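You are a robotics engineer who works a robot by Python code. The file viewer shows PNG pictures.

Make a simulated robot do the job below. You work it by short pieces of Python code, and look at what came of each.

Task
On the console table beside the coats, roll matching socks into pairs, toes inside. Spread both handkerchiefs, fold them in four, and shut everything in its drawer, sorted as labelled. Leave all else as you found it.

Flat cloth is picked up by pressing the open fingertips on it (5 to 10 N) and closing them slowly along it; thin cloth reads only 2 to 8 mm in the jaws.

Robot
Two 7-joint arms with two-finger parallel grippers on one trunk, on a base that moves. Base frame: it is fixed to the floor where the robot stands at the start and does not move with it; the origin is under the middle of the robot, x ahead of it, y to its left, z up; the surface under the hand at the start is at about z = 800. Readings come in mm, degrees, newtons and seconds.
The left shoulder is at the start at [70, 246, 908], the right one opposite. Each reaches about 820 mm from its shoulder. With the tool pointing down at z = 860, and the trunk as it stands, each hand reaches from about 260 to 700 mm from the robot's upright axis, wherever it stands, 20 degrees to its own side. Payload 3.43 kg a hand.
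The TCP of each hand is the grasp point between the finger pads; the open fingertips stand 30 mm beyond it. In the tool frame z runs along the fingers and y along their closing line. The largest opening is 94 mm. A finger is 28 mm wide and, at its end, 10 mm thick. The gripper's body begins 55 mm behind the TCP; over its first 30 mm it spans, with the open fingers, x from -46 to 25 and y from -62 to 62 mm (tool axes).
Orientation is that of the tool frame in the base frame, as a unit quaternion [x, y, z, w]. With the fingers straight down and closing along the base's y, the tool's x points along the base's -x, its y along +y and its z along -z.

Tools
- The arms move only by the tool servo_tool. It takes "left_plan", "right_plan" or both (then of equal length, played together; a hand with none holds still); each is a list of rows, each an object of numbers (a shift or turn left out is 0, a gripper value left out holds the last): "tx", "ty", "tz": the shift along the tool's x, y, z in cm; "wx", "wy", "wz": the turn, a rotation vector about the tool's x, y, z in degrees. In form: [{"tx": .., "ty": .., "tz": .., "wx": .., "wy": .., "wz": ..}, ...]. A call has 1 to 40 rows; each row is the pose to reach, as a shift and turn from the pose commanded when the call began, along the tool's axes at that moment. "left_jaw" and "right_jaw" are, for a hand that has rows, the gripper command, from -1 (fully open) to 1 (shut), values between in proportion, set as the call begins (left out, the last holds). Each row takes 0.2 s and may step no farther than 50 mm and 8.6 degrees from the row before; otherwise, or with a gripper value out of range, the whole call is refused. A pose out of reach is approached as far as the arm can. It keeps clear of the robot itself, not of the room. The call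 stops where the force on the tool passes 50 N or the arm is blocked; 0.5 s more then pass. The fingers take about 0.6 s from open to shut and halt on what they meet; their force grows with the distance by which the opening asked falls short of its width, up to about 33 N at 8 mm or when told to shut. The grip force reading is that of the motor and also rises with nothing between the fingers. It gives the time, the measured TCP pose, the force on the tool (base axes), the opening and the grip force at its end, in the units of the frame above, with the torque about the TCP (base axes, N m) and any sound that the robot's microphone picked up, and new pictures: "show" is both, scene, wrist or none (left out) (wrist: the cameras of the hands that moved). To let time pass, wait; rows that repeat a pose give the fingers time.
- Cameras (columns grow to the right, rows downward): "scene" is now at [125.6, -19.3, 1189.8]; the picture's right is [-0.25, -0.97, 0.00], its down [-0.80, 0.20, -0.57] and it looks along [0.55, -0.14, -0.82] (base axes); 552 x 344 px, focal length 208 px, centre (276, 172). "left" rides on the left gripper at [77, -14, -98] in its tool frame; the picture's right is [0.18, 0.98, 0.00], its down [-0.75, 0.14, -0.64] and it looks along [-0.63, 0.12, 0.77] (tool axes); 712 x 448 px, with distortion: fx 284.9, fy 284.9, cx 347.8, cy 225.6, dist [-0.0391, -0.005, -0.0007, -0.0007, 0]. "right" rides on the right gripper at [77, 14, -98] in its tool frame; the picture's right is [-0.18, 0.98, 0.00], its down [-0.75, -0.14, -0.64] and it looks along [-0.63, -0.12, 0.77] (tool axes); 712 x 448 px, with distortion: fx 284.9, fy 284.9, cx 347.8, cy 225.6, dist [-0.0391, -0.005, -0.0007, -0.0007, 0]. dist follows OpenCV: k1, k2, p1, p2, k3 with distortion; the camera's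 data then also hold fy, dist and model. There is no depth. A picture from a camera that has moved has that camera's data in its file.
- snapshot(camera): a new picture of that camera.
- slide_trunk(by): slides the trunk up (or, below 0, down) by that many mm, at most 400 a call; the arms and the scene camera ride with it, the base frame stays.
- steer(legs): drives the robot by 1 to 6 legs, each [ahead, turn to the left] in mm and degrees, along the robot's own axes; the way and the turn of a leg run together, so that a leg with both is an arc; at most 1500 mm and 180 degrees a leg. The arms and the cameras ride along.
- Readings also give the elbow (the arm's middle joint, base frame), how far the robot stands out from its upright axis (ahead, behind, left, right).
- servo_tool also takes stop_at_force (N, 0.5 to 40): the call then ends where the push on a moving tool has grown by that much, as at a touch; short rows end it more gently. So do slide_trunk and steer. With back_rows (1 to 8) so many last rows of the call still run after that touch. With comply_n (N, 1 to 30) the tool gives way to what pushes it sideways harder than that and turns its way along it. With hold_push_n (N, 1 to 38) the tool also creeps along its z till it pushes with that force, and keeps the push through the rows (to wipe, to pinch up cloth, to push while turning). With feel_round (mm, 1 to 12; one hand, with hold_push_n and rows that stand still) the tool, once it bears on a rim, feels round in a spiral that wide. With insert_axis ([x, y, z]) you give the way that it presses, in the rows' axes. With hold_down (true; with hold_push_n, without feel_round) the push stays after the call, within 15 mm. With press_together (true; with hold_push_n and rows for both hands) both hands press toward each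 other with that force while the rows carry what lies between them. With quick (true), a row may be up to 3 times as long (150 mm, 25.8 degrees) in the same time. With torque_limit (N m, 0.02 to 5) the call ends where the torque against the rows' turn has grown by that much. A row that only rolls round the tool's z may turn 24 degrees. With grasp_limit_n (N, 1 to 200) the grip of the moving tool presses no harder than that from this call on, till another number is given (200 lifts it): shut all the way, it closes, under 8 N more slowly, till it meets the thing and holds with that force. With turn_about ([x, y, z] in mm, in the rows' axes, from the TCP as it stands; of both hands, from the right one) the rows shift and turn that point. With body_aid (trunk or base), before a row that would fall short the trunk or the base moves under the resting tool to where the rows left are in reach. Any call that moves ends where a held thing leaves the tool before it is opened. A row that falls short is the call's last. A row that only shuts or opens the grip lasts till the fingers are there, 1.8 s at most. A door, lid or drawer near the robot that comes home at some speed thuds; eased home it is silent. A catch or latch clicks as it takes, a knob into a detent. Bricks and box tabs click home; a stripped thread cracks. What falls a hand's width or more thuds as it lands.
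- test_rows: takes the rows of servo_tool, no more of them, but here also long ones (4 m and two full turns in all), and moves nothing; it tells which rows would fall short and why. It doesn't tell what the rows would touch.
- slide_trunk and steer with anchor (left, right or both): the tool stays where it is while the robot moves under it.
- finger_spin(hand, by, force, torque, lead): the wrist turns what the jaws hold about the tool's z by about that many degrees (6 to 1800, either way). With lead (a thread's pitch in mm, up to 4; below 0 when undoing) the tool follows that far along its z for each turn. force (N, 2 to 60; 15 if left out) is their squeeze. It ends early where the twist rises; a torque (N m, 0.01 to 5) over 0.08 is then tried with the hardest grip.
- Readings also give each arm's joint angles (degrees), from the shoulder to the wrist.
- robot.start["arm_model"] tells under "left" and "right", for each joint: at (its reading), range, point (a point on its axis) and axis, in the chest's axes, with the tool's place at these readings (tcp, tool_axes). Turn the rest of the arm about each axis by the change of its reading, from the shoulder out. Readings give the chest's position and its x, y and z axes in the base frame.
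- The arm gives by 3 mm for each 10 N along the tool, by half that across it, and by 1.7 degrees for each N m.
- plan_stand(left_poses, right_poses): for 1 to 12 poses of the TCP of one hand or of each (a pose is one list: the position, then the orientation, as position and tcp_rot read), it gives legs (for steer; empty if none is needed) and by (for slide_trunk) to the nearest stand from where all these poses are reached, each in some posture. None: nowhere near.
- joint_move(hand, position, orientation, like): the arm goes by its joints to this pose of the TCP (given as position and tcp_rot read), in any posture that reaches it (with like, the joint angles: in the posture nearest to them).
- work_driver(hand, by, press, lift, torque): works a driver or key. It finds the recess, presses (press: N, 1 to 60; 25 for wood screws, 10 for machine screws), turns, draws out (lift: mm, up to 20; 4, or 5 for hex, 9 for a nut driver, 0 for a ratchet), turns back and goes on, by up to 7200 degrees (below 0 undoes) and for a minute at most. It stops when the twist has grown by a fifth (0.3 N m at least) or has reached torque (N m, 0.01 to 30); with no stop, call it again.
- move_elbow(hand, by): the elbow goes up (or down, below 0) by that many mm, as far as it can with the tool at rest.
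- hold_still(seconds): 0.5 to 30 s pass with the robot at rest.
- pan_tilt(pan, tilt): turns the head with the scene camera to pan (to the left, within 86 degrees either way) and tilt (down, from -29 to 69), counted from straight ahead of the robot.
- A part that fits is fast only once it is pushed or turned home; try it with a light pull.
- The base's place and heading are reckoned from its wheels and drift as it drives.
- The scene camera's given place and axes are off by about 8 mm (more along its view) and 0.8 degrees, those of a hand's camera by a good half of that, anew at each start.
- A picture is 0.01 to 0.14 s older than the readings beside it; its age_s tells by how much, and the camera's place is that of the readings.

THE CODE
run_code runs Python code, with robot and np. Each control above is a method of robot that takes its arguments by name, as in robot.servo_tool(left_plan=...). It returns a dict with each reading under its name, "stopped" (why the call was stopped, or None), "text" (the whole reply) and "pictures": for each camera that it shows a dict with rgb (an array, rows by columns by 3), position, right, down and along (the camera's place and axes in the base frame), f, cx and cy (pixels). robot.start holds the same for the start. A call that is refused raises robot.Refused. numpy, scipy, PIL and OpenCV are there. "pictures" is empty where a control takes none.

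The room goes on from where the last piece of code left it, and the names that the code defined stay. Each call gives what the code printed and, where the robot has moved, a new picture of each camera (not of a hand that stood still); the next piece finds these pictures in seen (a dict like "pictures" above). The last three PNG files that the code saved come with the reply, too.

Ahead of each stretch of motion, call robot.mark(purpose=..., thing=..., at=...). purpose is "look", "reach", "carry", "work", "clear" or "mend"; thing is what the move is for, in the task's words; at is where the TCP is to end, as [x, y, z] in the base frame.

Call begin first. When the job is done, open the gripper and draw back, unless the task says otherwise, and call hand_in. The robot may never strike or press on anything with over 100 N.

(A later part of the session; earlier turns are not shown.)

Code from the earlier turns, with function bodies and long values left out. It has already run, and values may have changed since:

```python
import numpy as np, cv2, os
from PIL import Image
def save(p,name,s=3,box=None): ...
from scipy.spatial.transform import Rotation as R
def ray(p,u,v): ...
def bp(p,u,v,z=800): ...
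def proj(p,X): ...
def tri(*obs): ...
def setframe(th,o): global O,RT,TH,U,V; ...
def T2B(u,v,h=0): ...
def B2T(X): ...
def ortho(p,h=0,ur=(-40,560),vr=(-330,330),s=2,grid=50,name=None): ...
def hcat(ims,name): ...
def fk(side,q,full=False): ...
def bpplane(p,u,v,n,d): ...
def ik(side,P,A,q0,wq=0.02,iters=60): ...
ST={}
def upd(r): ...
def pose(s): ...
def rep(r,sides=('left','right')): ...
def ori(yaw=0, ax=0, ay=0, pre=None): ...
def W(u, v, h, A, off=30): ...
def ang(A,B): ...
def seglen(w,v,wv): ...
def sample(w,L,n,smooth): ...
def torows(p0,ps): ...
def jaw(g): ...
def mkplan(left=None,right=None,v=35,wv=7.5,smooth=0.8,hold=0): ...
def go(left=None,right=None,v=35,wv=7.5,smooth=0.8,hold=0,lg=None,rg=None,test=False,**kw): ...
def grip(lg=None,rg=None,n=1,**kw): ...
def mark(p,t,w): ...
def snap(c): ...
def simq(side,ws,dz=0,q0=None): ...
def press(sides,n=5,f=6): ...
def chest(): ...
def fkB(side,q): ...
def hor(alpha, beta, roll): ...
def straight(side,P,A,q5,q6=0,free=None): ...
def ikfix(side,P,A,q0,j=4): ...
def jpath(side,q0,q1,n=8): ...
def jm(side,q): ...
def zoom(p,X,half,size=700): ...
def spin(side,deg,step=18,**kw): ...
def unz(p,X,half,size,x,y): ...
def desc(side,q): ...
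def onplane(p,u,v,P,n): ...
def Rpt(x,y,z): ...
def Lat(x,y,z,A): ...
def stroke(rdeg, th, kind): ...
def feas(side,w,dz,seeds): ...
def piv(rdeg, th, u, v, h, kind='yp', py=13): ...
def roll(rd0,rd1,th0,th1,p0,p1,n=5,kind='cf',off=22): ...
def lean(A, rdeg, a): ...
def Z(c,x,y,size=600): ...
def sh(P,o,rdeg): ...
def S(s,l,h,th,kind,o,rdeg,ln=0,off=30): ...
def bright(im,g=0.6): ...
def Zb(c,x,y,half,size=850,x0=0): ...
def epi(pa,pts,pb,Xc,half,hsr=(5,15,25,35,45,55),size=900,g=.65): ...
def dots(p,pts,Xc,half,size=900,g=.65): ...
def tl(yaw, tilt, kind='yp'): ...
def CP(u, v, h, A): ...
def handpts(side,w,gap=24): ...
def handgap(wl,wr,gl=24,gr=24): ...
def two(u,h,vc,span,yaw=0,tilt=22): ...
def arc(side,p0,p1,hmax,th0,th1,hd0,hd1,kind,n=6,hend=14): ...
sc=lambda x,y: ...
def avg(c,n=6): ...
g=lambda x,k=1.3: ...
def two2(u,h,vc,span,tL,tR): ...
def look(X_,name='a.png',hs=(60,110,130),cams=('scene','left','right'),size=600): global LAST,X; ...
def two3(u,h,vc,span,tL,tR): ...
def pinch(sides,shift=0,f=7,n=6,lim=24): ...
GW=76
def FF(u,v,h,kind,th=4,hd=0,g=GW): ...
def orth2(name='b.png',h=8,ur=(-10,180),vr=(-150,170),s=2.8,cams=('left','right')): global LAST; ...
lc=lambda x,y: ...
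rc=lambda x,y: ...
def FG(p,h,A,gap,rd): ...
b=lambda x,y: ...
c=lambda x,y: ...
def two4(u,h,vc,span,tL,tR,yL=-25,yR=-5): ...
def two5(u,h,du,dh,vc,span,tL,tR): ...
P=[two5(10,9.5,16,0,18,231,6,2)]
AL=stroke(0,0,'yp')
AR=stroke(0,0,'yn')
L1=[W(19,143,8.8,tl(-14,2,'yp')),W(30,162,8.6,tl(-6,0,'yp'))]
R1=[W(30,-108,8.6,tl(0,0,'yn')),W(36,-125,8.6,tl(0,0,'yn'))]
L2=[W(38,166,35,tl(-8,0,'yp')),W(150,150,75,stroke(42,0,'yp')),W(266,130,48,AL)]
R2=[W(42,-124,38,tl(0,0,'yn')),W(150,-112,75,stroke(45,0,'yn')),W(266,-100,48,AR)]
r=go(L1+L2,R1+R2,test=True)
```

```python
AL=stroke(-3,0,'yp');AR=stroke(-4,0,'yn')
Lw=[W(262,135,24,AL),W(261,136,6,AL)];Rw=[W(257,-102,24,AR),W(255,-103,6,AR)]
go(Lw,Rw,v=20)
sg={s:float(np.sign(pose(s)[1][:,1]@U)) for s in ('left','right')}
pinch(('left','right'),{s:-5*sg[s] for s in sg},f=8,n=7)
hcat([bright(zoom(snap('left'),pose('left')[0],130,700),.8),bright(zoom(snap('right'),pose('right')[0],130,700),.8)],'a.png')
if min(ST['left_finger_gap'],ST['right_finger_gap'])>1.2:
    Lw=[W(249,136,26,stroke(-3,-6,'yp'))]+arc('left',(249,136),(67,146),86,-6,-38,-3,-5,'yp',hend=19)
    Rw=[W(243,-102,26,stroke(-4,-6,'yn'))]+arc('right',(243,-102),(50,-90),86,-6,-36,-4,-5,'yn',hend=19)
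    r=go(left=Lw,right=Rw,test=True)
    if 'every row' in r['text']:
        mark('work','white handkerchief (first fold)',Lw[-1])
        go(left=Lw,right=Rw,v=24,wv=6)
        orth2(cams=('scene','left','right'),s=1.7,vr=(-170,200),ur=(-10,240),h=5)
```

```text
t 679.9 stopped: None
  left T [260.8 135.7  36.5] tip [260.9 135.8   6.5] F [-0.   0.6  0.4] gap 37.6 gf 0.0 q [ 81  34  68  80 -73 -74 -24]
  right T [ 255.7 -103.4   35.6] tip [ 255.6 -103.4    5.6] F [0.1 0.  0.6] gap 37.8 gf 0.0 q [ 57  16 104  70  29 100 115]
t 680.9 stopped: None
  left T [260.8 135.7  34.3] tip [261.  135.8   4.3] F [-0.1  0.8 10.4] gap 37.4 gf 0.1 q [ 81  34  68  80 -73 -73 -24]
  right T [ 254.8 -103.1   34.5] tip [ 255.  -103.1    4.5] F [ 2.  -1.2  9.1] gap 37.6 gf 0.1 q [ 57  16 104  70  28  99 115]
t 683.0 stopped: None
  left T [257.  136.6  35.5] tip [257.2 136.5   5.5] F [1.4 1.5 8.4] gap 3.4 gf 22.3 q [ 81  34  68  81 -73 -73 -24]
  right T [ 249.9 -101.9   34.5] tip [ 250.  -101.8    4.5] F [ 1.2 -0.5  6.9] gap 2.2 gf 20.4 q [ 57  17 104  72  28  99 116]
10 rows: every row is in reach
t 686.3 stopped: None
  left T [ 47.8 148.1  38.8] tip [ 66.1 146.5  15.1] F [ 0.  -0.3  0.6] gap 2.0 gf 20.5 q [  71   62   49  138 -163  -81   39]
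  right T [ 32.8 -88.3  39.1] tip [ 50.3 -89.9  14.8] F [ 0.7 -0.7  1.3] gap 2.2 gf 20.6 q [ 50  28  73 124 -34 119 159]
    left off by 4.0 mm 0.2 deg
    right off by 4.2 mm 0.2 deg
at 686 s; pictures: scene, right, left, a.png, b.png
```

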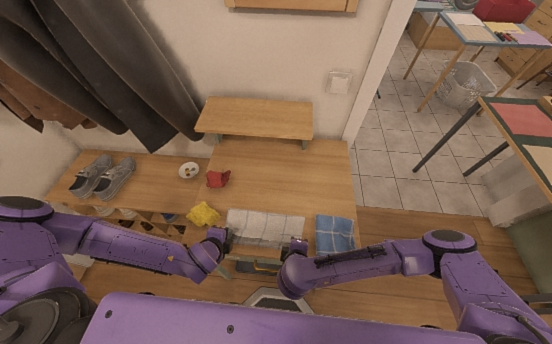

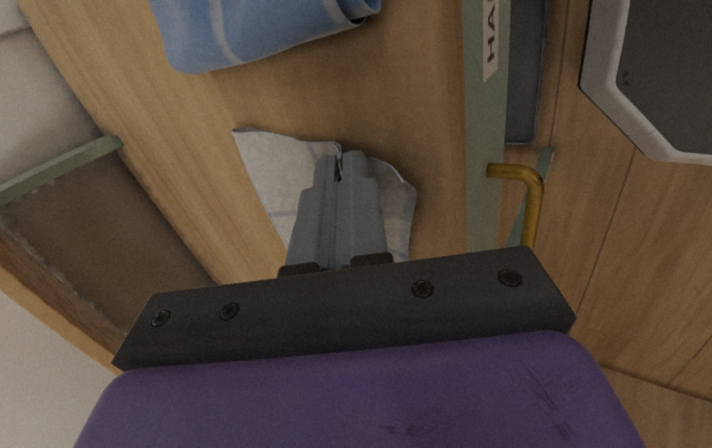

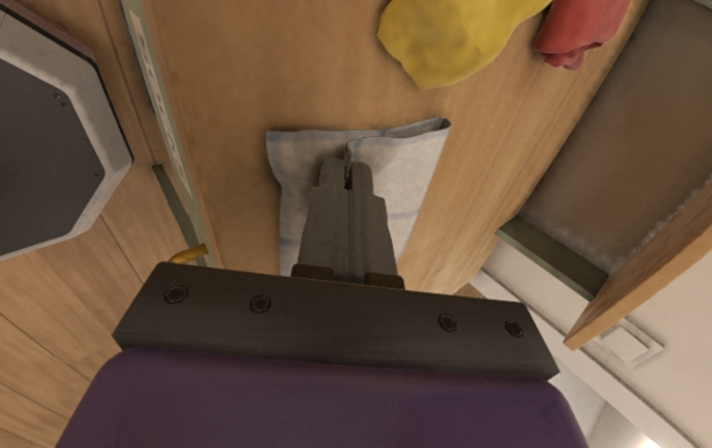

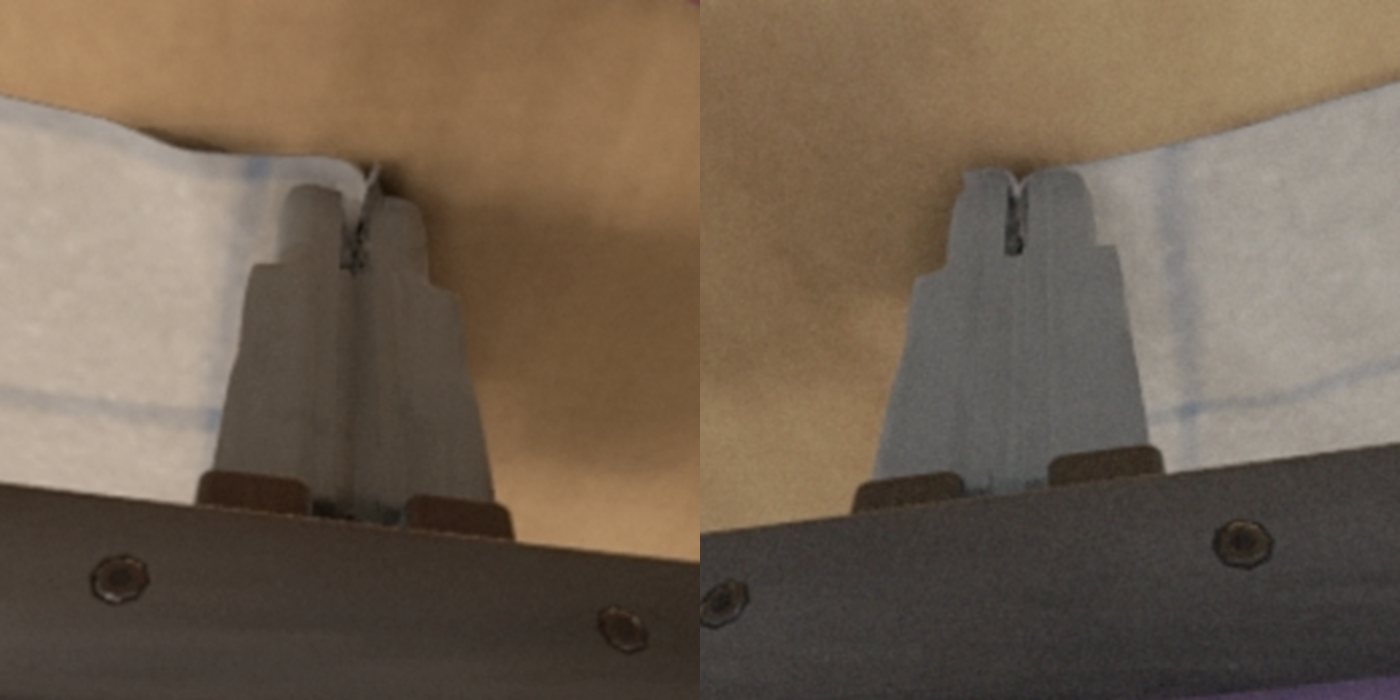

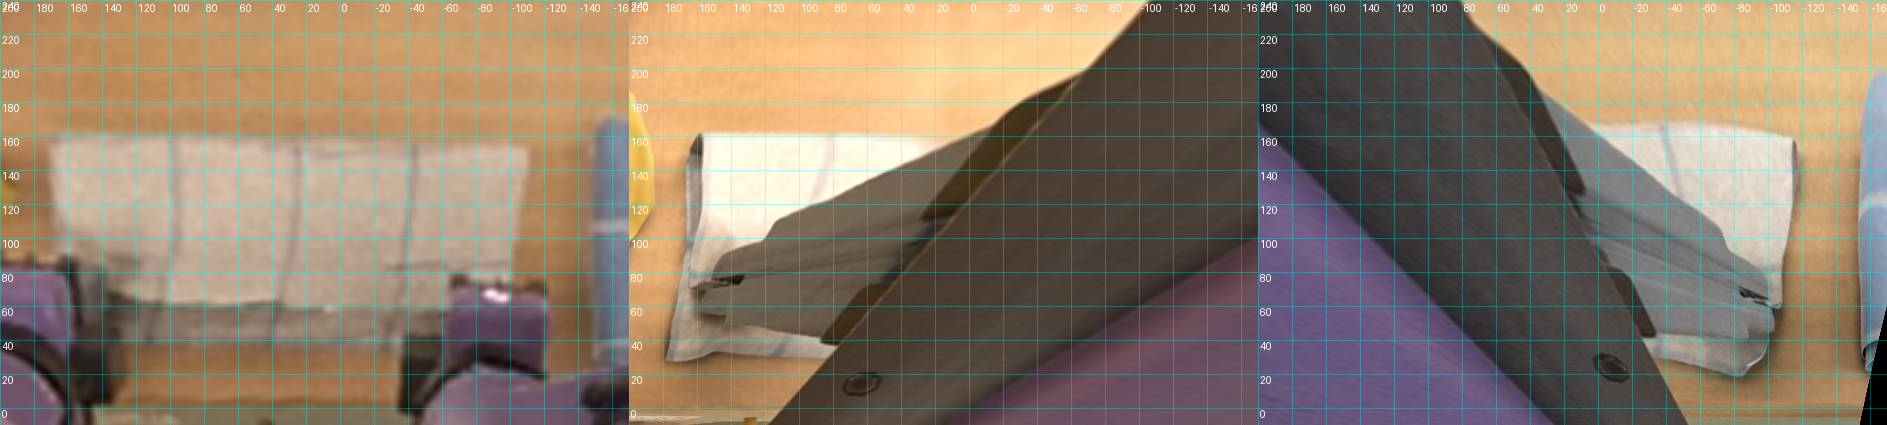

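```python
Lw=[W(60,146,21,stroke(-5,-36,'yp')),W(42,147,20,stroke(-5,-24,'yp')),W(24,148,20,stroke(-5,-14,'yp')),W(22,142,48,stroke(-5,-6,'yp'))]
Rw=[W(44,-89,21,stroke(-5,-34,'yn')),W(27,-88,20,stroke(-5,-22,'yn')),W(10,-86,20,stroke(-5,-12,'yn')),W(8,-80,48,stroke(-5,-5,'yn'))]
L2=[FF(85,122,50,'yp',0,-4),FF(106,98,24,'yp',4,-4)];R2=[FF(70,-55,50,'yn',0,-4),FF(96,-30,24,'yn',4,-4)]
r=go(left=Lw+L2,right=Rw+R2,test=True)
if 'every row' in r['text']:
    mark('clear','white handkerchief (hem)',Lw[-1])
    grip(lg=14,rg=14,grasp_limit_n=200)
    go(left=Lw,right=Rw,v=14,wv=6)
    orth2(cams=('scene','left','right'),s=1.7,vr=(-170,200),ur=(-10,200),h=7)
```

```text
9 rows: every row is in reach
t 686.9 stopped: None
  left T [ 47.7 148.1  38.7] tip [ 66.  146.5  15. ] F [ 0.4 -0.5  0.8] gap 14.0 gf 0.1 q [  71   62   49  138 -163  -81   39]
  right T [ 32.8 -88.4  39. ] tip [ 50.3 -90.1  14.7] F [ 1.  -0.3  1.8] gap 14.0 gf 0.0 q [ 50  28  73 124 -34 119 159]
t 689.2 stopped: None
  left T [ 18.1 141.8  78.1] tip [ 21.3 141.6  48.3] F [-0.2  0.6  0.5] gap 14.0 gf 0.1 q [  87   62   54  140 -106  -79   16]
  right T [  4.8 -79.6  78. ] tip [  7.4 -79.9  48.1] F [ 0.4 -0.8 -0.3] gap 14.0 gf 0.0 q [ 48  30  92 127   4 119 148]
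at 689 s; pictures: scene, right, left, b.png
```

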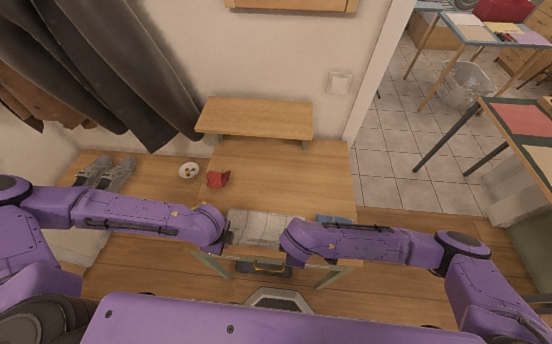

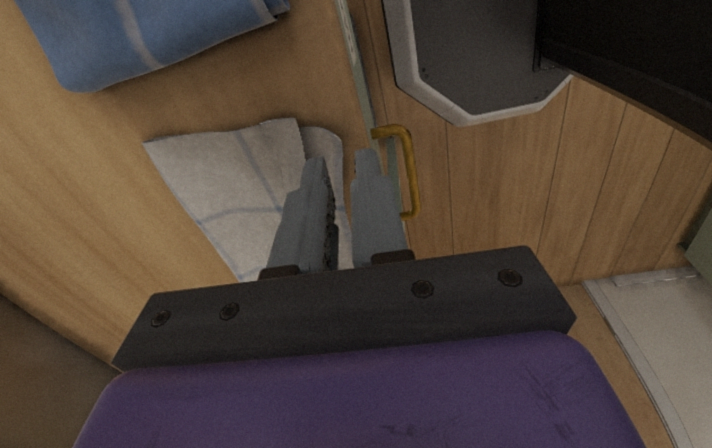

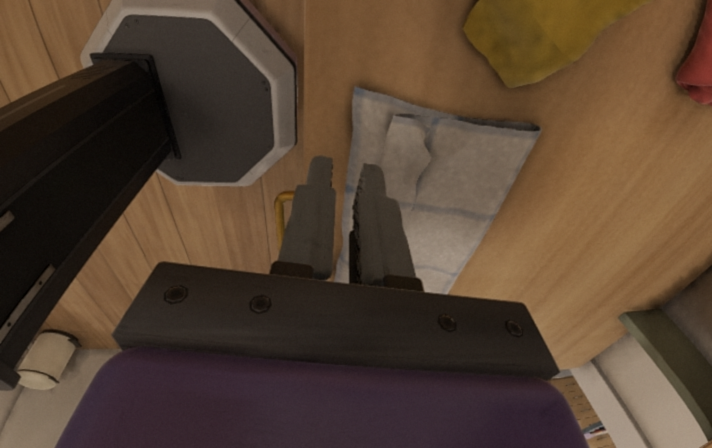

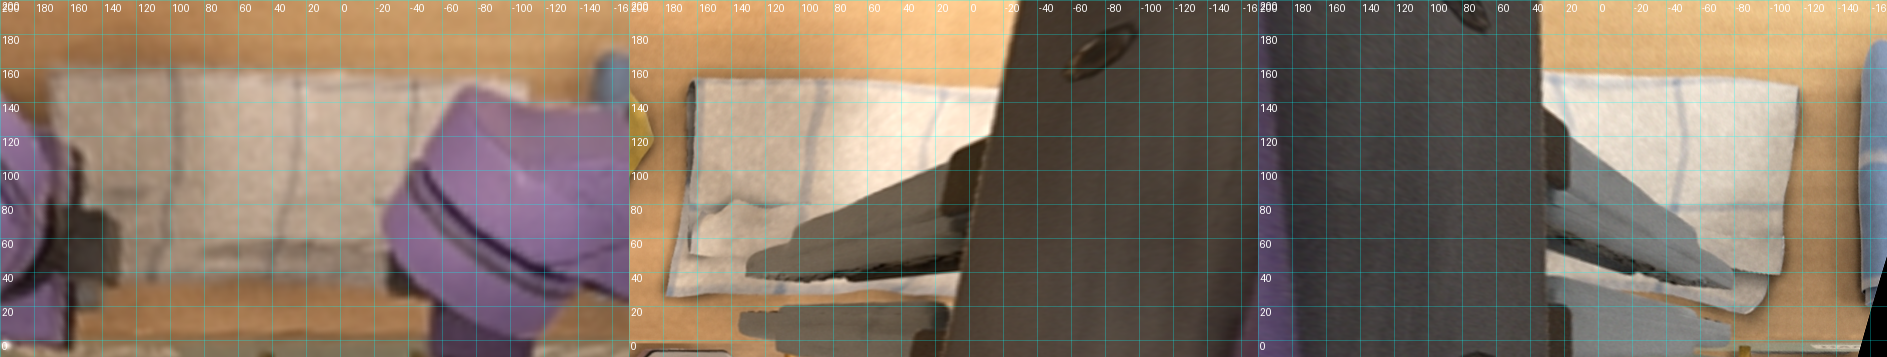

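```python
Lw=[FF(85,122,46,'yp',0,-4),FF(108,102,22,'yp',4,-4),FF(102,100,7.2,'yp',4,-4)]
Rw=[FF(70,-55,46,'yn',0,-4),FF(100,-32,22,'yn',4,-4),FF(96,-30,7.2,'yn',4,-4)]
print(handgap(Lw[-1],Rw[-1],GW,GW))
mark('work','white handkerchief (smooth the hem)',FF(50,104,7,'yp'))
go(left=Lw,right=Rw,v=22,wv=7,lg=GW,rg=GW,smooth=0.5)
Lw=[FF(78,102,7.2,'yp',4,-4),FF(50,105,7.2,'yp',4,-4)];Rw=[FF(72,-29,7.2,'yn',4,-4),FF(44,-27,7.2,'yn',4,-4)]
go(left=Lw,right=Rw,v=9,wv=6,smooth=0.4)
orth2(vr=(-130,190))
```

```text
38.22638840868293
t 690.9 stopped: None
  left T [ 66.9 102.8  40. ] tip [ 64.8 102.9  10.1] F [-0.2  0.6  0.1] gap 76.1 gf 0.1 q [ 84  45  60 120 -88 -75   7]
  right T [ 61.  -28.   39.7] tip [ 58.8 -27.8   9.8] F [ 0.3 -1.   0.2] gap 76.0 gf 0.0 q [ 46  18  98 103  15 113 137]
t 693.1 stopped: None
  left T [ 14.6 107.6  39.3] tip [ 12.6 107.7   9.4] F [-0.1  0.7  0.2] gap 76.1 gf 0.0 q [ 83  49  56 129 -95 -76  15]
  right T [  8.3 -23.9  39.2] tip [  6.2 -23.8   9.3] F [ 0.7 -0.6 -0.6] gap 76.0 gf 0.1 q [ 44  19  94 110  11 115 144]
at 693 s; pictures: scene, right, left, b.png
```

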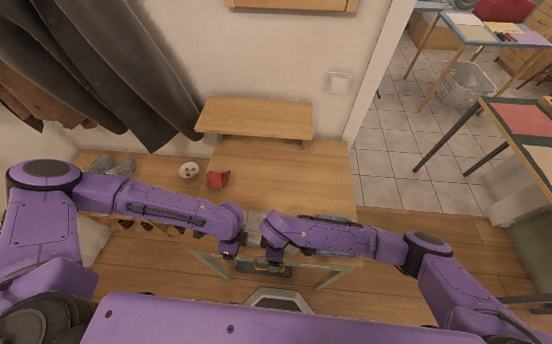

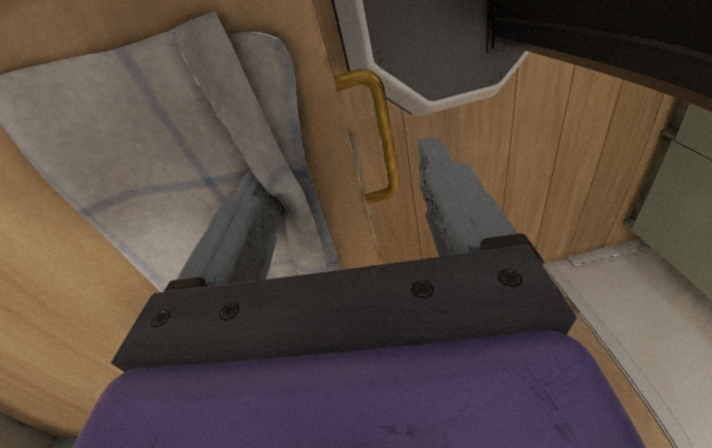

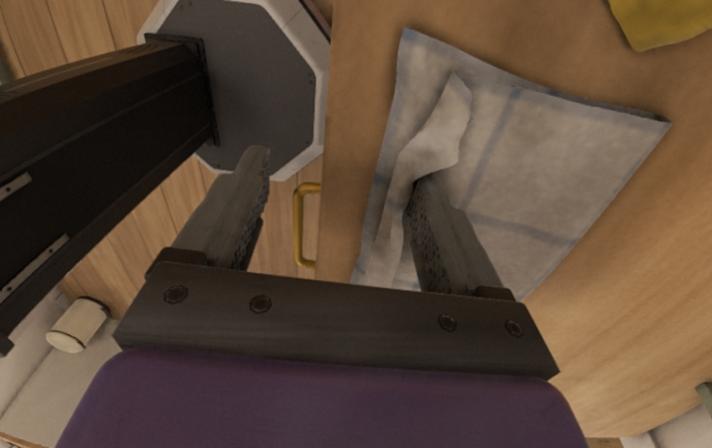

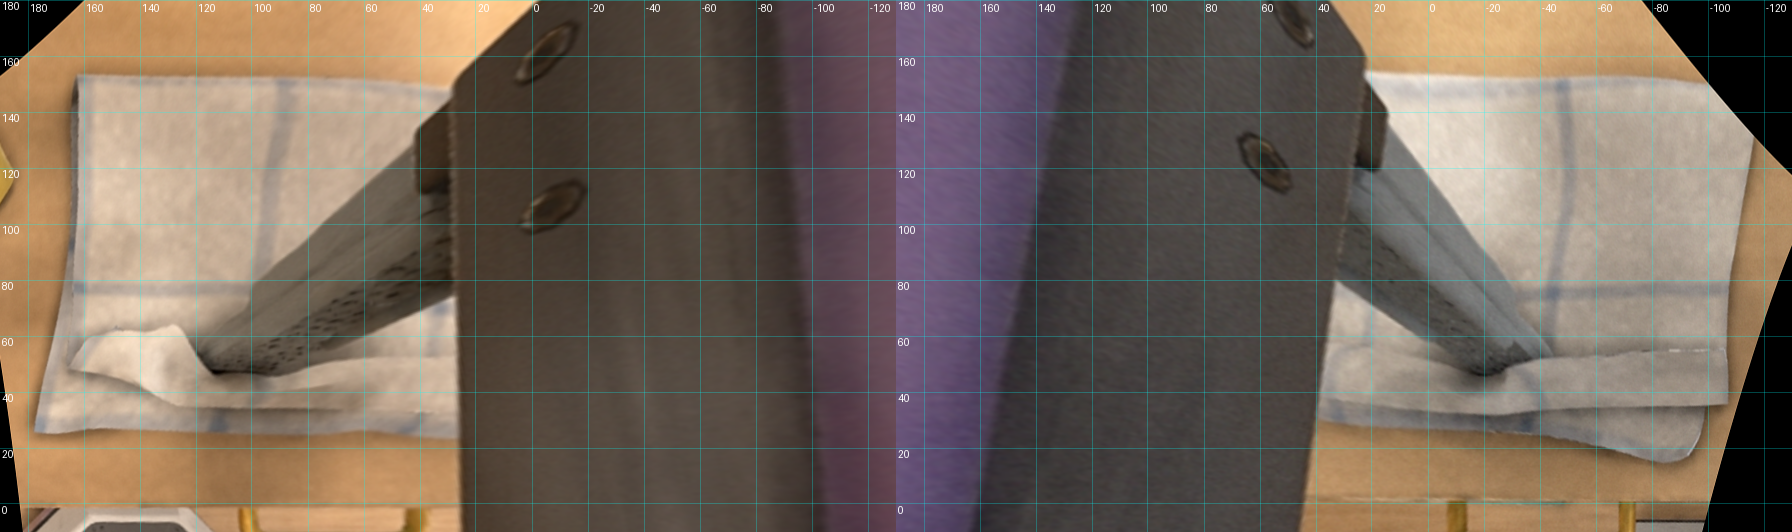

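```python
Lw=[FF(34,110,7.2,'yp',4,-4),FF(20,122,7.4,'yp',4,-4),FF(6,136,8,'yp',4,-4),FF(4,140,32,'yp',2,-4)]
Rw=[FF(30,-30,7.2,'yn',4,-4),FF(16,-38,7.4,'yn',4,-4),FF(2,-48,8,'yn',4,-4),FF(0,-52,32,'yn',2,-4)]
r=go(left=Lw,right=Rw,test=True)
if 'every row' in r['text']:
    go(left=Lw,right=Rw,v=10,wv=6,smooth=0.4)
    orth2(cams=('scene','left','right'),s=1.9,vr=(-130,190),ur=(-20,180))
```

```text
4 rows: every row is in reach
t 695.6 stopped: None
  left T [-33.4 141.7  63.8] tip [-34.7 142.1  33.8] F [-0.2  0.6 -0.4] gap 76.1 gf 0.1 q [  85   61   51  142 -102  -80   18]
  right T [-37.4 -50.1  63. ] tip [-38.4 -50.   33. ] F [ 0.8 -0.1 -0.5] gap 76.0 gf 0.0 q [ 44  25  91 124   6 119 150]
at 696 s; pictures: scene, right, left, b.png
```

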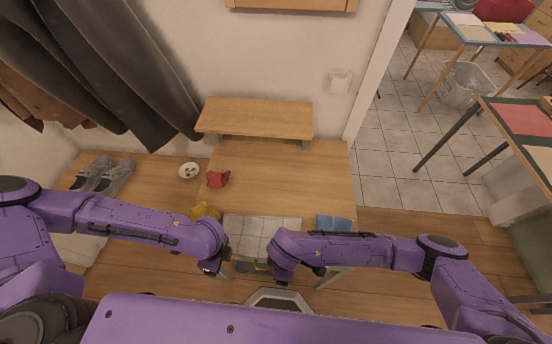

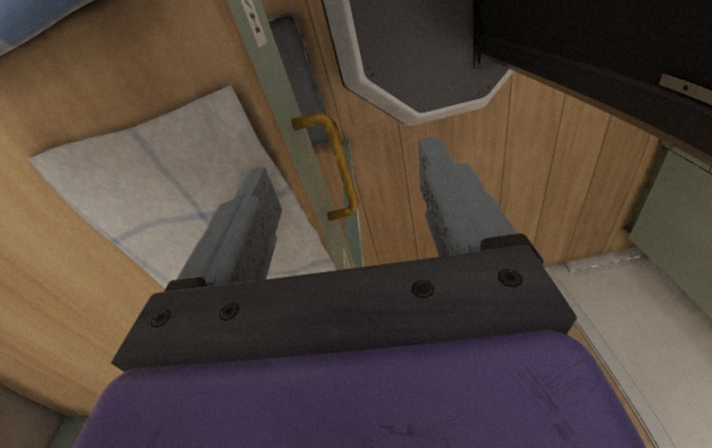

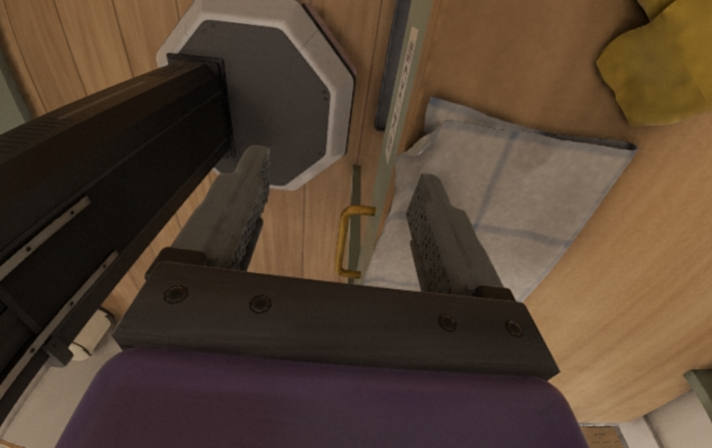

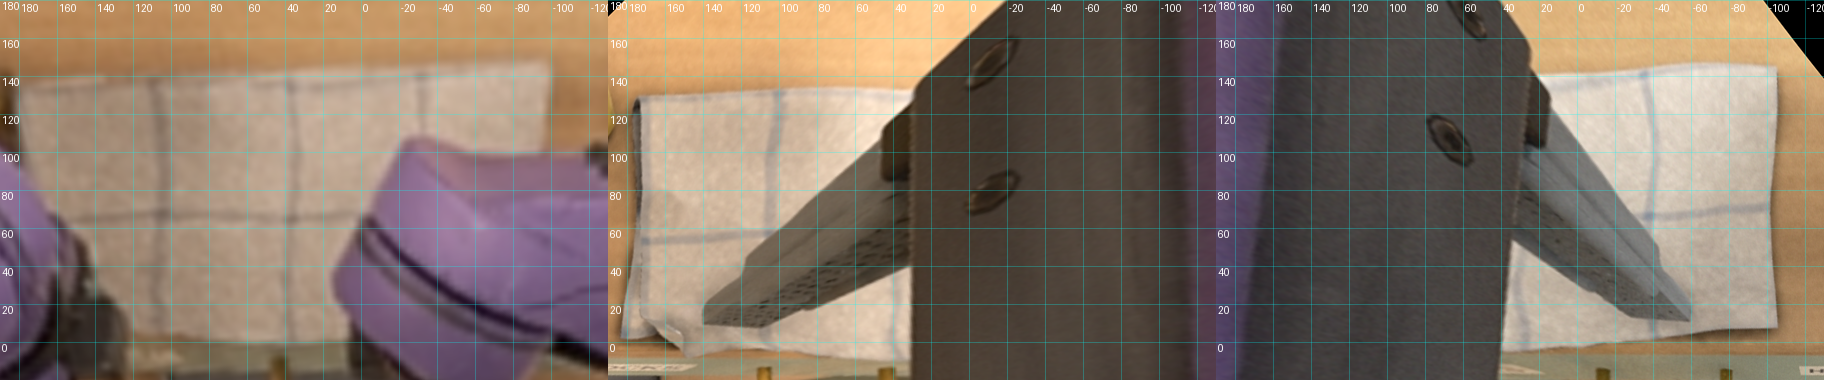

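```python
def TS(tilt,th,kind,hd=93):
    return lean(stroke(hd,th,kind),hd,0) if tilt==0 else R.from_rotvec(-RT@np.array([np.cos(np.radians(hd)),np.sin(np.radians(hd)),0])*np.radians(tilt)).as_matrix()@stroke(hd,th,kind)
print(RT.T@TS(8,0,'yp')[:,2],RT.T@TS(-8,-30,'yn')[:,2])
AL=TS(8,0,'yp');AR=TS(-8,0,'yn')
Lg=W(31,155,6,AL);Rg=W(112,147,6,AR)
def fold2(u0,v0,u1,v1,tilt0,tilt1,kind,th1=-40,hm=82,he=20,n=6):
    out=[W(u0,v0-8,27,TS(tilt0,-5,kind))]
    for t in np.arange(1,n+1)/n:
        a=np.pi*(0.12+0.88*t);x=(np.cos(np.pi*0.12)-np.cos(a))/(np.cos(np.pi*0.12)+1)
        out.append(W(u0+(u1-u0)*x,v0-8+(v1-v0+8)*x,he+(hm-he)*np.sin(a),TS(tilt0+(tilt1-tilt0)*x,-5+(th1+5)*x,kind)))
    return out
LF=fold2(31,141,39,-64,8,10,'yp');RF=fold2(112,137,124,-62,-8,-8,'yn')
print(handgap(Lg,Rg,40,40),[round(handgap(a,b,3,3)) for a,b in zip(LF,RF)])
La=[W(-15,150,60,stroke(40,0,'yp')),W(29,156,42,AL)];Ra=[W(70,10,75,stroke(50,0,'yn')),W(114,146,42,AR)]
simq('left',La+[Lg]+LF);simq('right',Ra+[Rg]+RF)
print([round(handgap(a,b,60,60)) for a,b in zip(La,Ra)])
r=go(La+[Lg]+LF,Ra+[Rg]+RF,test=True)
```

```text
[ 0.1  0.  -1. ] [-0.1  0.5 -0.9]
13.02620182884343 [12, 11, 10, 8, 6, 4, 4]
left [104  56  39 141 -95 -71  58] err 10 2 elbow [-28.1 428.6 453. ] wrist [  0.1 146.  274. ]
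left [ 106   54   34  140 -111  -67  117] err 0 0 elbow [-23.8 424.6 458.1] wrist [ -1.5 154.5 259.9]
left [  99   50   35  135 -117  -64  120] err 0 0 elbow [ -8.4 412.5 437.4] wrist [  0.4 153.4 223.9]
left [ 100   41   39  135 -106  -72  128] err 0 0 elbow [ 22.6 377.1 449.4] wrist [  1.5 112.3 244. ]
left [105  32  45 136 -91 -80 134] err 0 0 elbow [ 44.8 336.8 477.1] wrist [  2.9  67.7 280.7]
left [105  17  51 128 -76 -87 140] err 0 0 elbow [ 70.3 260.9 488.5] wrist [  5.4  -0.3 287.7]
left [104   1  54 115 -61 -94 143] err 0 0 elbow [ 76.4 179.  484.6] wrist [  8.9 -76.4 277.4]
left [ 100  -13   53  100  -50 -101  144] err 0 0 elbow [ 65.6 110.2 464.2] wrist [  12.8 -144.3  251.7]
left [  90  -20   53   85  -46 -113  147] err 0 0 elbow [ 54.4  78.6 415.5] wrist [  16.1 -190.4  218.1]
left [  78  -20   56   77  -50 -124  151] err 0 0 elbow [ 45.2  77.9 362. ] wrist [  17.2 -206.7  186. ]
right [ 64  12  90 104  28 110  95] err 0 0 elbow [  47.9 -325.   304.3] wrist [ 70.   10.  295.1]
right [ 64 -20  90  52  41 102  38] err 2 1 elbow [  24.6 -165.6  317. ] wrist [143.  143.6 260.4]
right [ 59 -20  90  50  39  98  39] err 6 2 elbow [  14.3 -165.5  297.8] wrist [138.2 138.1 225.5]
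right [ 60 -13  92  61  40  98  41] err 0 0 elbow [  29.1 -200.   295.8] wrist [143.5 111.5 244.1]
right [62 -2 96 76 41 99 43] err 0 0 elbow [  43.6 -251.8  297.4] wrist [145.7  67.7 280.8]
right [ 58  10 101  90  42  96  44] err 0 0 elbow [  37.3 -315.8  283. ] wrist [148.7   1.  288.1]
right [ 52  23 107  99  47  89  40] err 0 0 elbow [  11.  -378.6  265.9] wrist [151.5 -73.8 278. ]
right [ 44  33 112 104  53  81  34] err 0 0 elbow [ -24.6 -425.4  253.6] wrist [ 153.5 -140.6  252.5]
right [ 38  38 116 103  60  75  27] err 0 0 elbow [ -52.6 -449.   246. ] wrist [ 154.5 -186.   219. ]
right [ 34  38 117 100  63  71  22] err 0 0 elbow [ -64.4 -451.1  238.2] wrist [ 154.8 -202.   186.9]
[60, 17]
26 rows: every row is in reach
at 696 s; pictures: scene
```

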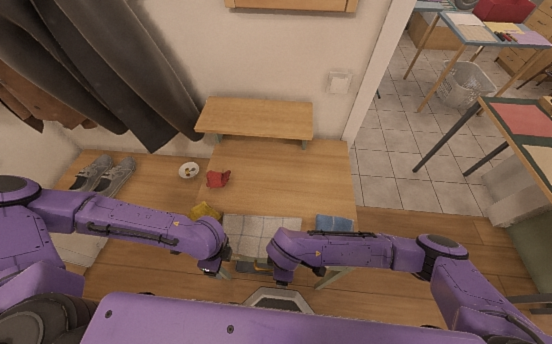

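```python
AL=TS(14,0,'yp');AR=TS(-8,0,'yn')
Lg=W(33,155,8.5,AL);Rg=W(112,147,7.5,AR)
LF=fold2(33,141,41,-64,15,20,'yp',he=22);RF=fold2(112,137,124,-62,-9,-14,'yn',he=21)
La=[W(0,152,56,stroke(45,0,'yp')),W(31,156,40,AL)];Ra=[W(70,10,75,stroke(50,0,'yn')),W(115,145,40,AR)]
print(handgap(Lg,Rg,40,40),[round(handgap(a,b,3,3)) for a,b in zip(LF,RF)],[round(handgap(a,b,60,60)) for a,b in zip(La,Ra)])
r=go(La+[Lg]+LF,Ra+[Rg]+RF,test=True)
if 'every row' in r['text']:
    mark('reach','white handkerchief (left end)',Lg)
    go(La,Ra,v=34,wv=8,lg=40,rg=40)
    orth2(cams=('left','right'),s=3.6,vr=(20,220),ur=(-30,160),h=6)
```

```text
21.07077797401469 [22, 22, 21, 19, 15, 12, 11] [53, 26]
25 rows: every row is in reach
t 699.2 stopped: None
  left T [ 24.6 156.5  69.3] tip [ 31.9 156.8  40.2] F [-0.   0.3 -0.1] gap 40.1 gf 0.0 q [  81   66   55  142 -120  -81  117]
  right T [119.  144.9  70.9] tip [114.9 144.6  41.2] F [-0.4 -0.6 -0.5] gap 40.0 gf 0.2 q [ 66 -21  86  50  46 100  39]
at 699 s; pictures: scene, right, left, b.png
```

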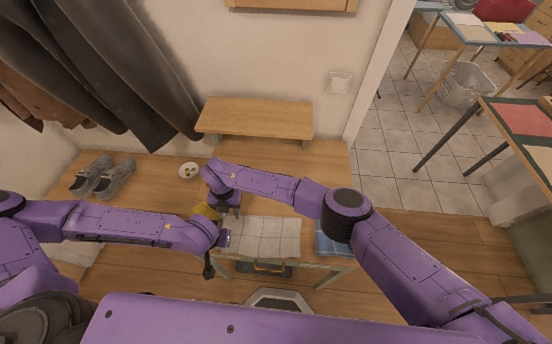

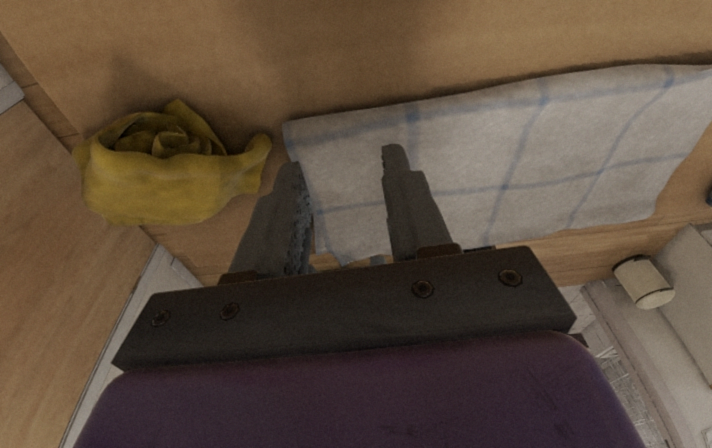

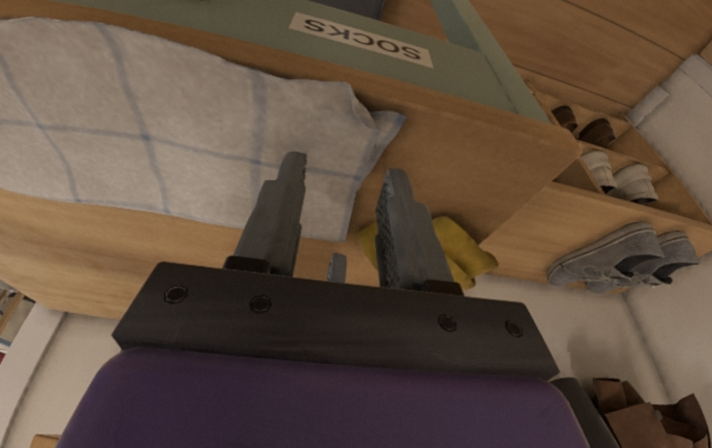

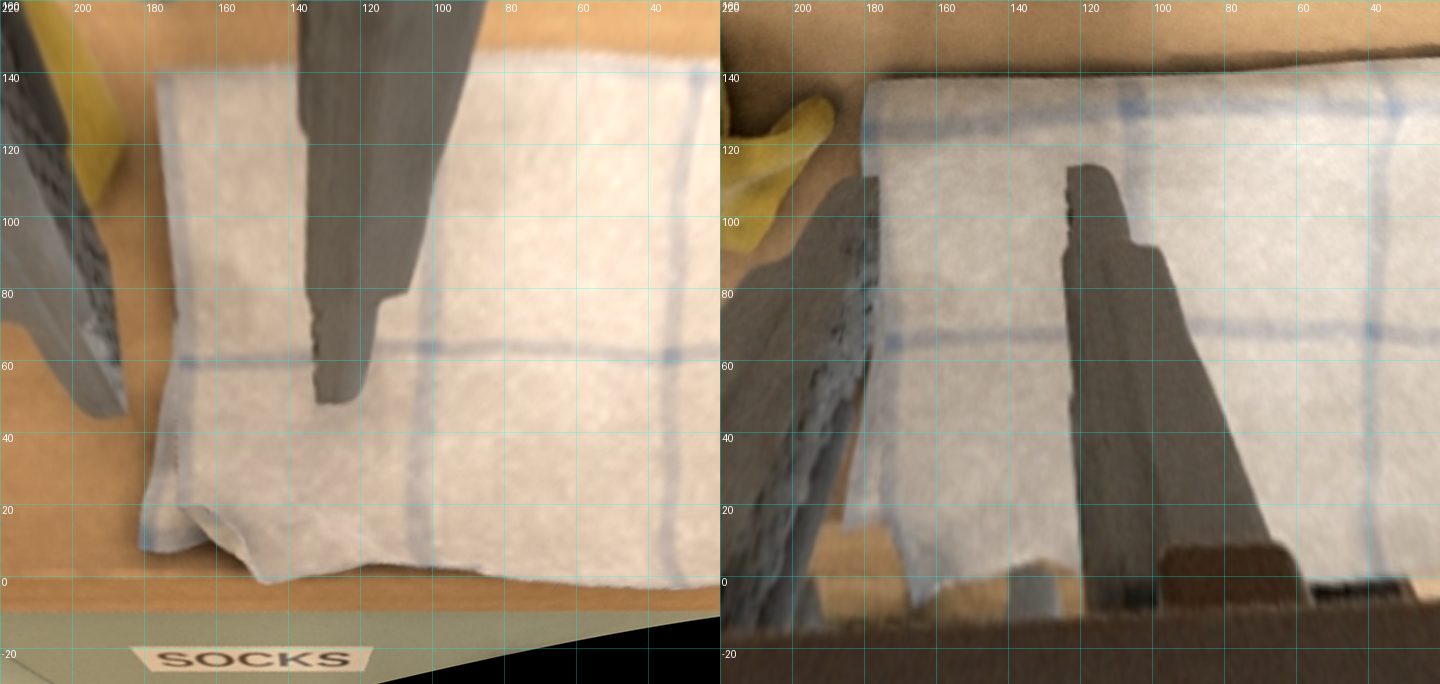

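```python
Lg=W(33,154,8.8,AL);Rg=W(116,147,7.6,AR)
go([Lg],[Rg],v=16)
sg={s:float(np.sign(pose(s)[1][:,1]@V)) for s in ('left','right')}
pinch(('left','right'),{s:-11*sg[s] for s in sg},f=8,n=8)
im0=bright(zoom(snap('left'),pose('left')[0],130,600),.75)
if min(ST['left_finger_gap'],ST['right_finger_gap'])>1.2:
    mark('work','white handkerchief (second fold)',LF[-1])
    go([W(33,130,40,TS(15,-6,'yp'))],[W(116,124,40,TS(-9,-6,'yn'))],v=14)
hcat([im0,bright(zoom(snap('left'),pose('left')[0],150,600),.75),bright(zoom(snap('right'),pose('right')[0],150,600),.75)],'a.png')
```

```text
t 699.9 stopped: None
  left T [ 24.4 156.   64.4] tip [ 31.6 156.3  35.3] F [-0.   0.3  0.4] gap 40.1 gf 0.0 q [  81   66   55  142 -121  -81  117]
  right T [118.9 144.9  70.9] tip [114.8 144.7  41.2] F [-0.3 -0.7 -0.7] gap 40.0 gf 0.1 q [ 66 -21  86  50  46 100  39]
    left off by 26.6 mm 0.2 deg
    right off by 33.7 mm 0.3 deg
t 700.9 stopped: None
  left T [ 26.4 155.8  58.3] tip [ 33.7 156.1  29.2] F [-0.2  0.8  0.7] gap 40.1 gf 0.0 q [  80   65   55  140 -122  -80  117]
  right T [118.  145.1  61.8] tip [113.9 144.8  32.1] F [ 0.3 -0.6 -1. ] gap 40.0 gf 0.0 q [ 65 -22  86  49  46  99  39]
t 702.2 stopped: None
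  left T [ 27.7 156.2  52.1] tip [ 35.1 156.5  23. ] F [-0.1  0.3  0.5] gap 40.1 gf 0.0 q [  79   64   55  139 -123  -79  117]
  right T [115.9 144.8  53. ] tip [111.8 144.5  23.3] F [ 1.  -0.8  0.3] gap 40.0 gf 0.0 q [ 64 -22  86  48  46  98  39]
t 703.4 stopped: None
  left T [ 29.5 155.7  45.4] tip [ 36.7 156.1  16.3] F [-0.5  0.2  0.4] gap 40.1 gf 0.1 q [  79   63   54  138 -124  -78  117]
  right T [115.2 144.9  44.8] tip [111.1 144.6  15.1] F [ 0.9  0.  -0.9] gap 40.0 gf 0.1 q [ 63 -22  85  47  46  97  39]
t 705.6 stopped: None
  left T [ 30.7 145.1  39.1] tip [ 38.  145.4  10. ] F [-0.5  0.   0.7] gap 0.0 gf 8.2 q [  78   60   55  136 -124  -78  120]
  right T [113.5 134.3  36. ] tip [109.6 134.1   6.3] F [0.5 0.8 8. ] gap 0.0 gf 1.8 q [ 63 -20  85  51  45  96  40]
at 706 s; pictures: scene, right, left, a.png
```

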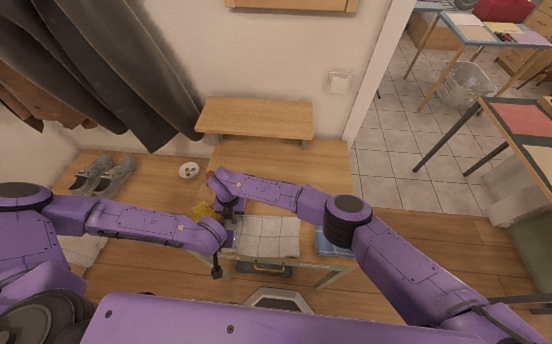

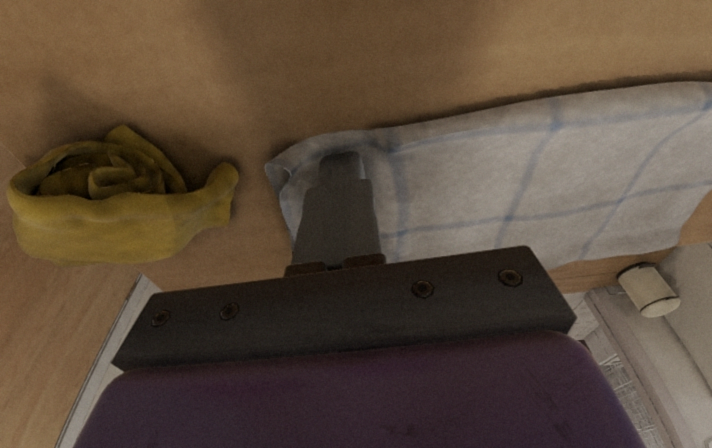

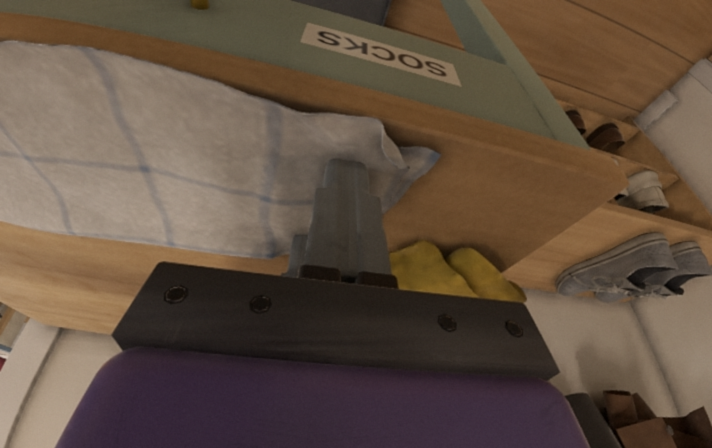

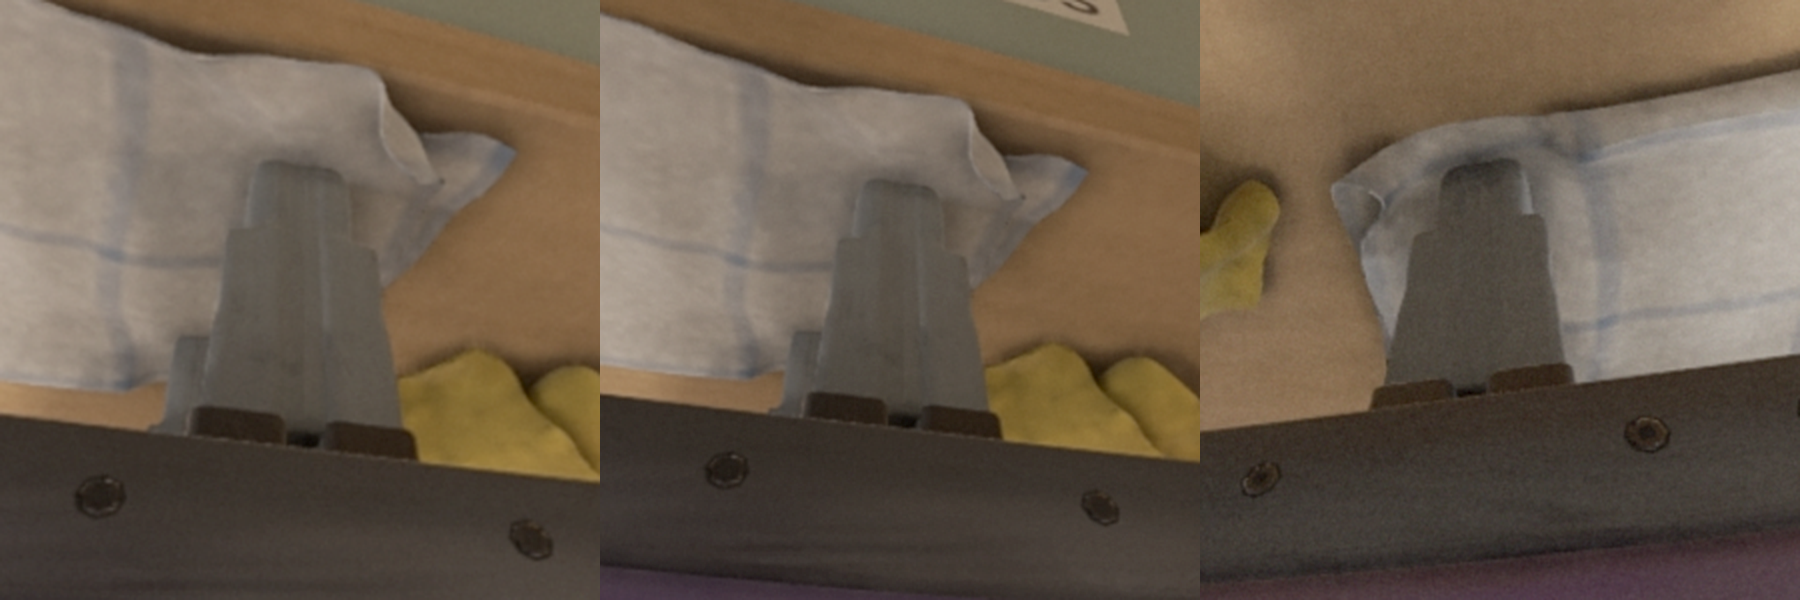

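```python
print({k:v for k,v in ST.items() if 'reach' in k or 'short' in k or 'note' in k})
up=lambda s,d:(pose(s)[0]+[0,0,d],pose(s)[1])
r=go([up('left',12),W(33,154,20,AL),Lg],[up('right',12),W(116,147,20,AR),Rg],test=True,v=12)
print(r['text'][:1500])
```

```text
{'left hand out of reach, approached as far as the arm can': 'row 7 (row 7: joint 2 at its end (1 is at the shoulder); short by 12.0 mm and 0.0 degrees)', 'right hand out of reach, approached as far as the arm can': "row 1 (row 1: the arm would meet the robot's body; short by 5.0 mm and 0.0 degrees)"}
5 rows: right hand would fall short: row 3, 4, 5 (row 3: the arm would meet the robot's body; short by 8.0 mm and 0.0 degrees; the last pose is in reach with the trunk moved by -100.0 mm; with body_aid the robot looks for a place from which the rows are in reach)
right hand would fall short: row 3, 4, 5 (row 3: the arm would meet the robot's body; short by 8.0 mm and 0.0 degrees; the last pose is in reach with the trunk moved by -100.0 mm; with body_aid the robot looks for a place from which the rows are in reach)
at 706 s; pictures: scene
```

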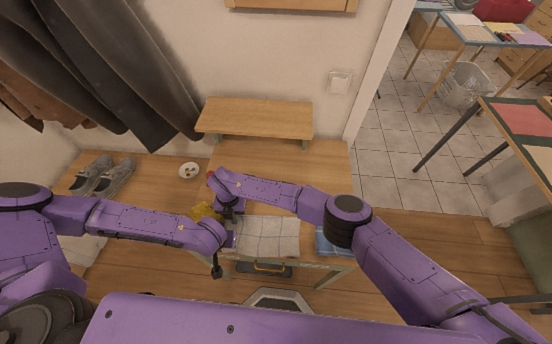

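```python
for tR,tL,v,u in ((-8,14,141,116),(-4,17,144,116),(-2,19,146,116),(-4,17,141,118),(0,20,144,118)):
    ARx=TS(tR,0,'yn');ALx=TS(tL,0,'yp');Lx=W(34,154,9,ALx);Rx=W(u,v,6,ARx)
    print(tR,tL,v,round(handgap(Lx,Rx,40,40)),end=' ')
    r=go([up('left',12),W(34,154,20,ALx),Lx],[up('right',12),W(u,v,18,ARx),Rx],test=True,v=12)
```

```text
-8 14 141 24 5 rows: right hand would fall short: row 3, 4, 5 (row 3: the arm would meet the robot's body; short by 3.0 mm and 0.0 degrees; the last pose is in reach with the trunk moved by -100.0 mm; with body_aid the robot looks for a place from which the rows are in reach)
-4 17 144 23 5 rows: right hand would fall short: row 4, 5 (row 4: the arm would meet the robot's body; short by 6.0 mm and 1.0 degrees; the last pose is in reach with the trunk moved by -50.0 mm; with body_aid the robot looks for a place from which the rows are in reach)
-2 19 146 23 5 rows: right hand would fall short: row 4, 5 (row 4: the arm would meet the robot's body; short by 4.0 mm and 1.0 degrees; the last pose is in reach with the trunk moved by -50.0 mm; with body_aid the robot looks for a place from which the rows are in reach)
-4 17 141 25 5 rows: right hand would fall short: row 5 (row 5: the arm would meet the robot's body; short by 6.0 mm and 0.0 degrees; the last pose is in reach with the trunk moved by -50.0 mm; with body_aid the robot looks for a place from which the rows are in reach)
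0 20 144 23 5 rows: every row is in reach
at 706 s; pictures: scene
```

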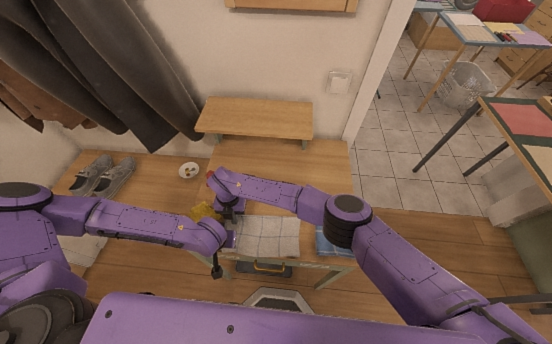

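```python
AL=TS(20,0,'yp');AR=TS(0,0,'yn')
mark('mend','white handkerchief (left end)',W(34,154,9,AL))
go([up('left',14)],[up('right',16)],v=14)
Lw=[W(34,153,24,AL)];Rw=[W(117,142,22,AR)]
go(Lw,Rw,v=14,lg=40,rg=44,grasp_limit_n=200)
orth2(cams=('left','right'),s=3.6,vr=(20,220),ur=(-30,160),h=6)
r=go([W(34,153,9.5,AL)],[W(117,142,6,AR)],test=True)
```

```text
t 706.8 stopped: None
  left T [ 31.1 144.6  52.9] tip [ 38.4 145.   23.8] F [-0.6  0.7  0.1] gap 0.0 gf 8.4 q [  80   61   55  138 -121  -80  120]
  right T [114.2 133.5  49.2] tip [110.2 133.3  19.5] F [-0.1 -0.3 -0.6] gap 0.0 gf 1.7 q [ 64 -19  85  53  46  98  41]
t 708.0 stopped: None
  left T [ 23.8 152.8  52.8] tip [ 34.  153.1  24.6] F [0.1 0.  0.2] gap 40.0 gf 0.0 q [  78   64   53  141 -132  -81  124]
  right T [116.7 141.7  51.8] tip [116.7 141.8  21.8] F [ 0.6 -0.7 -0.2] gap 43.6 gf 0.1 q [ 65 -18  84  58  40  94  48]
2 rows: every row is in reach
at 708 s; pictures: scene, right, left, b.png
```

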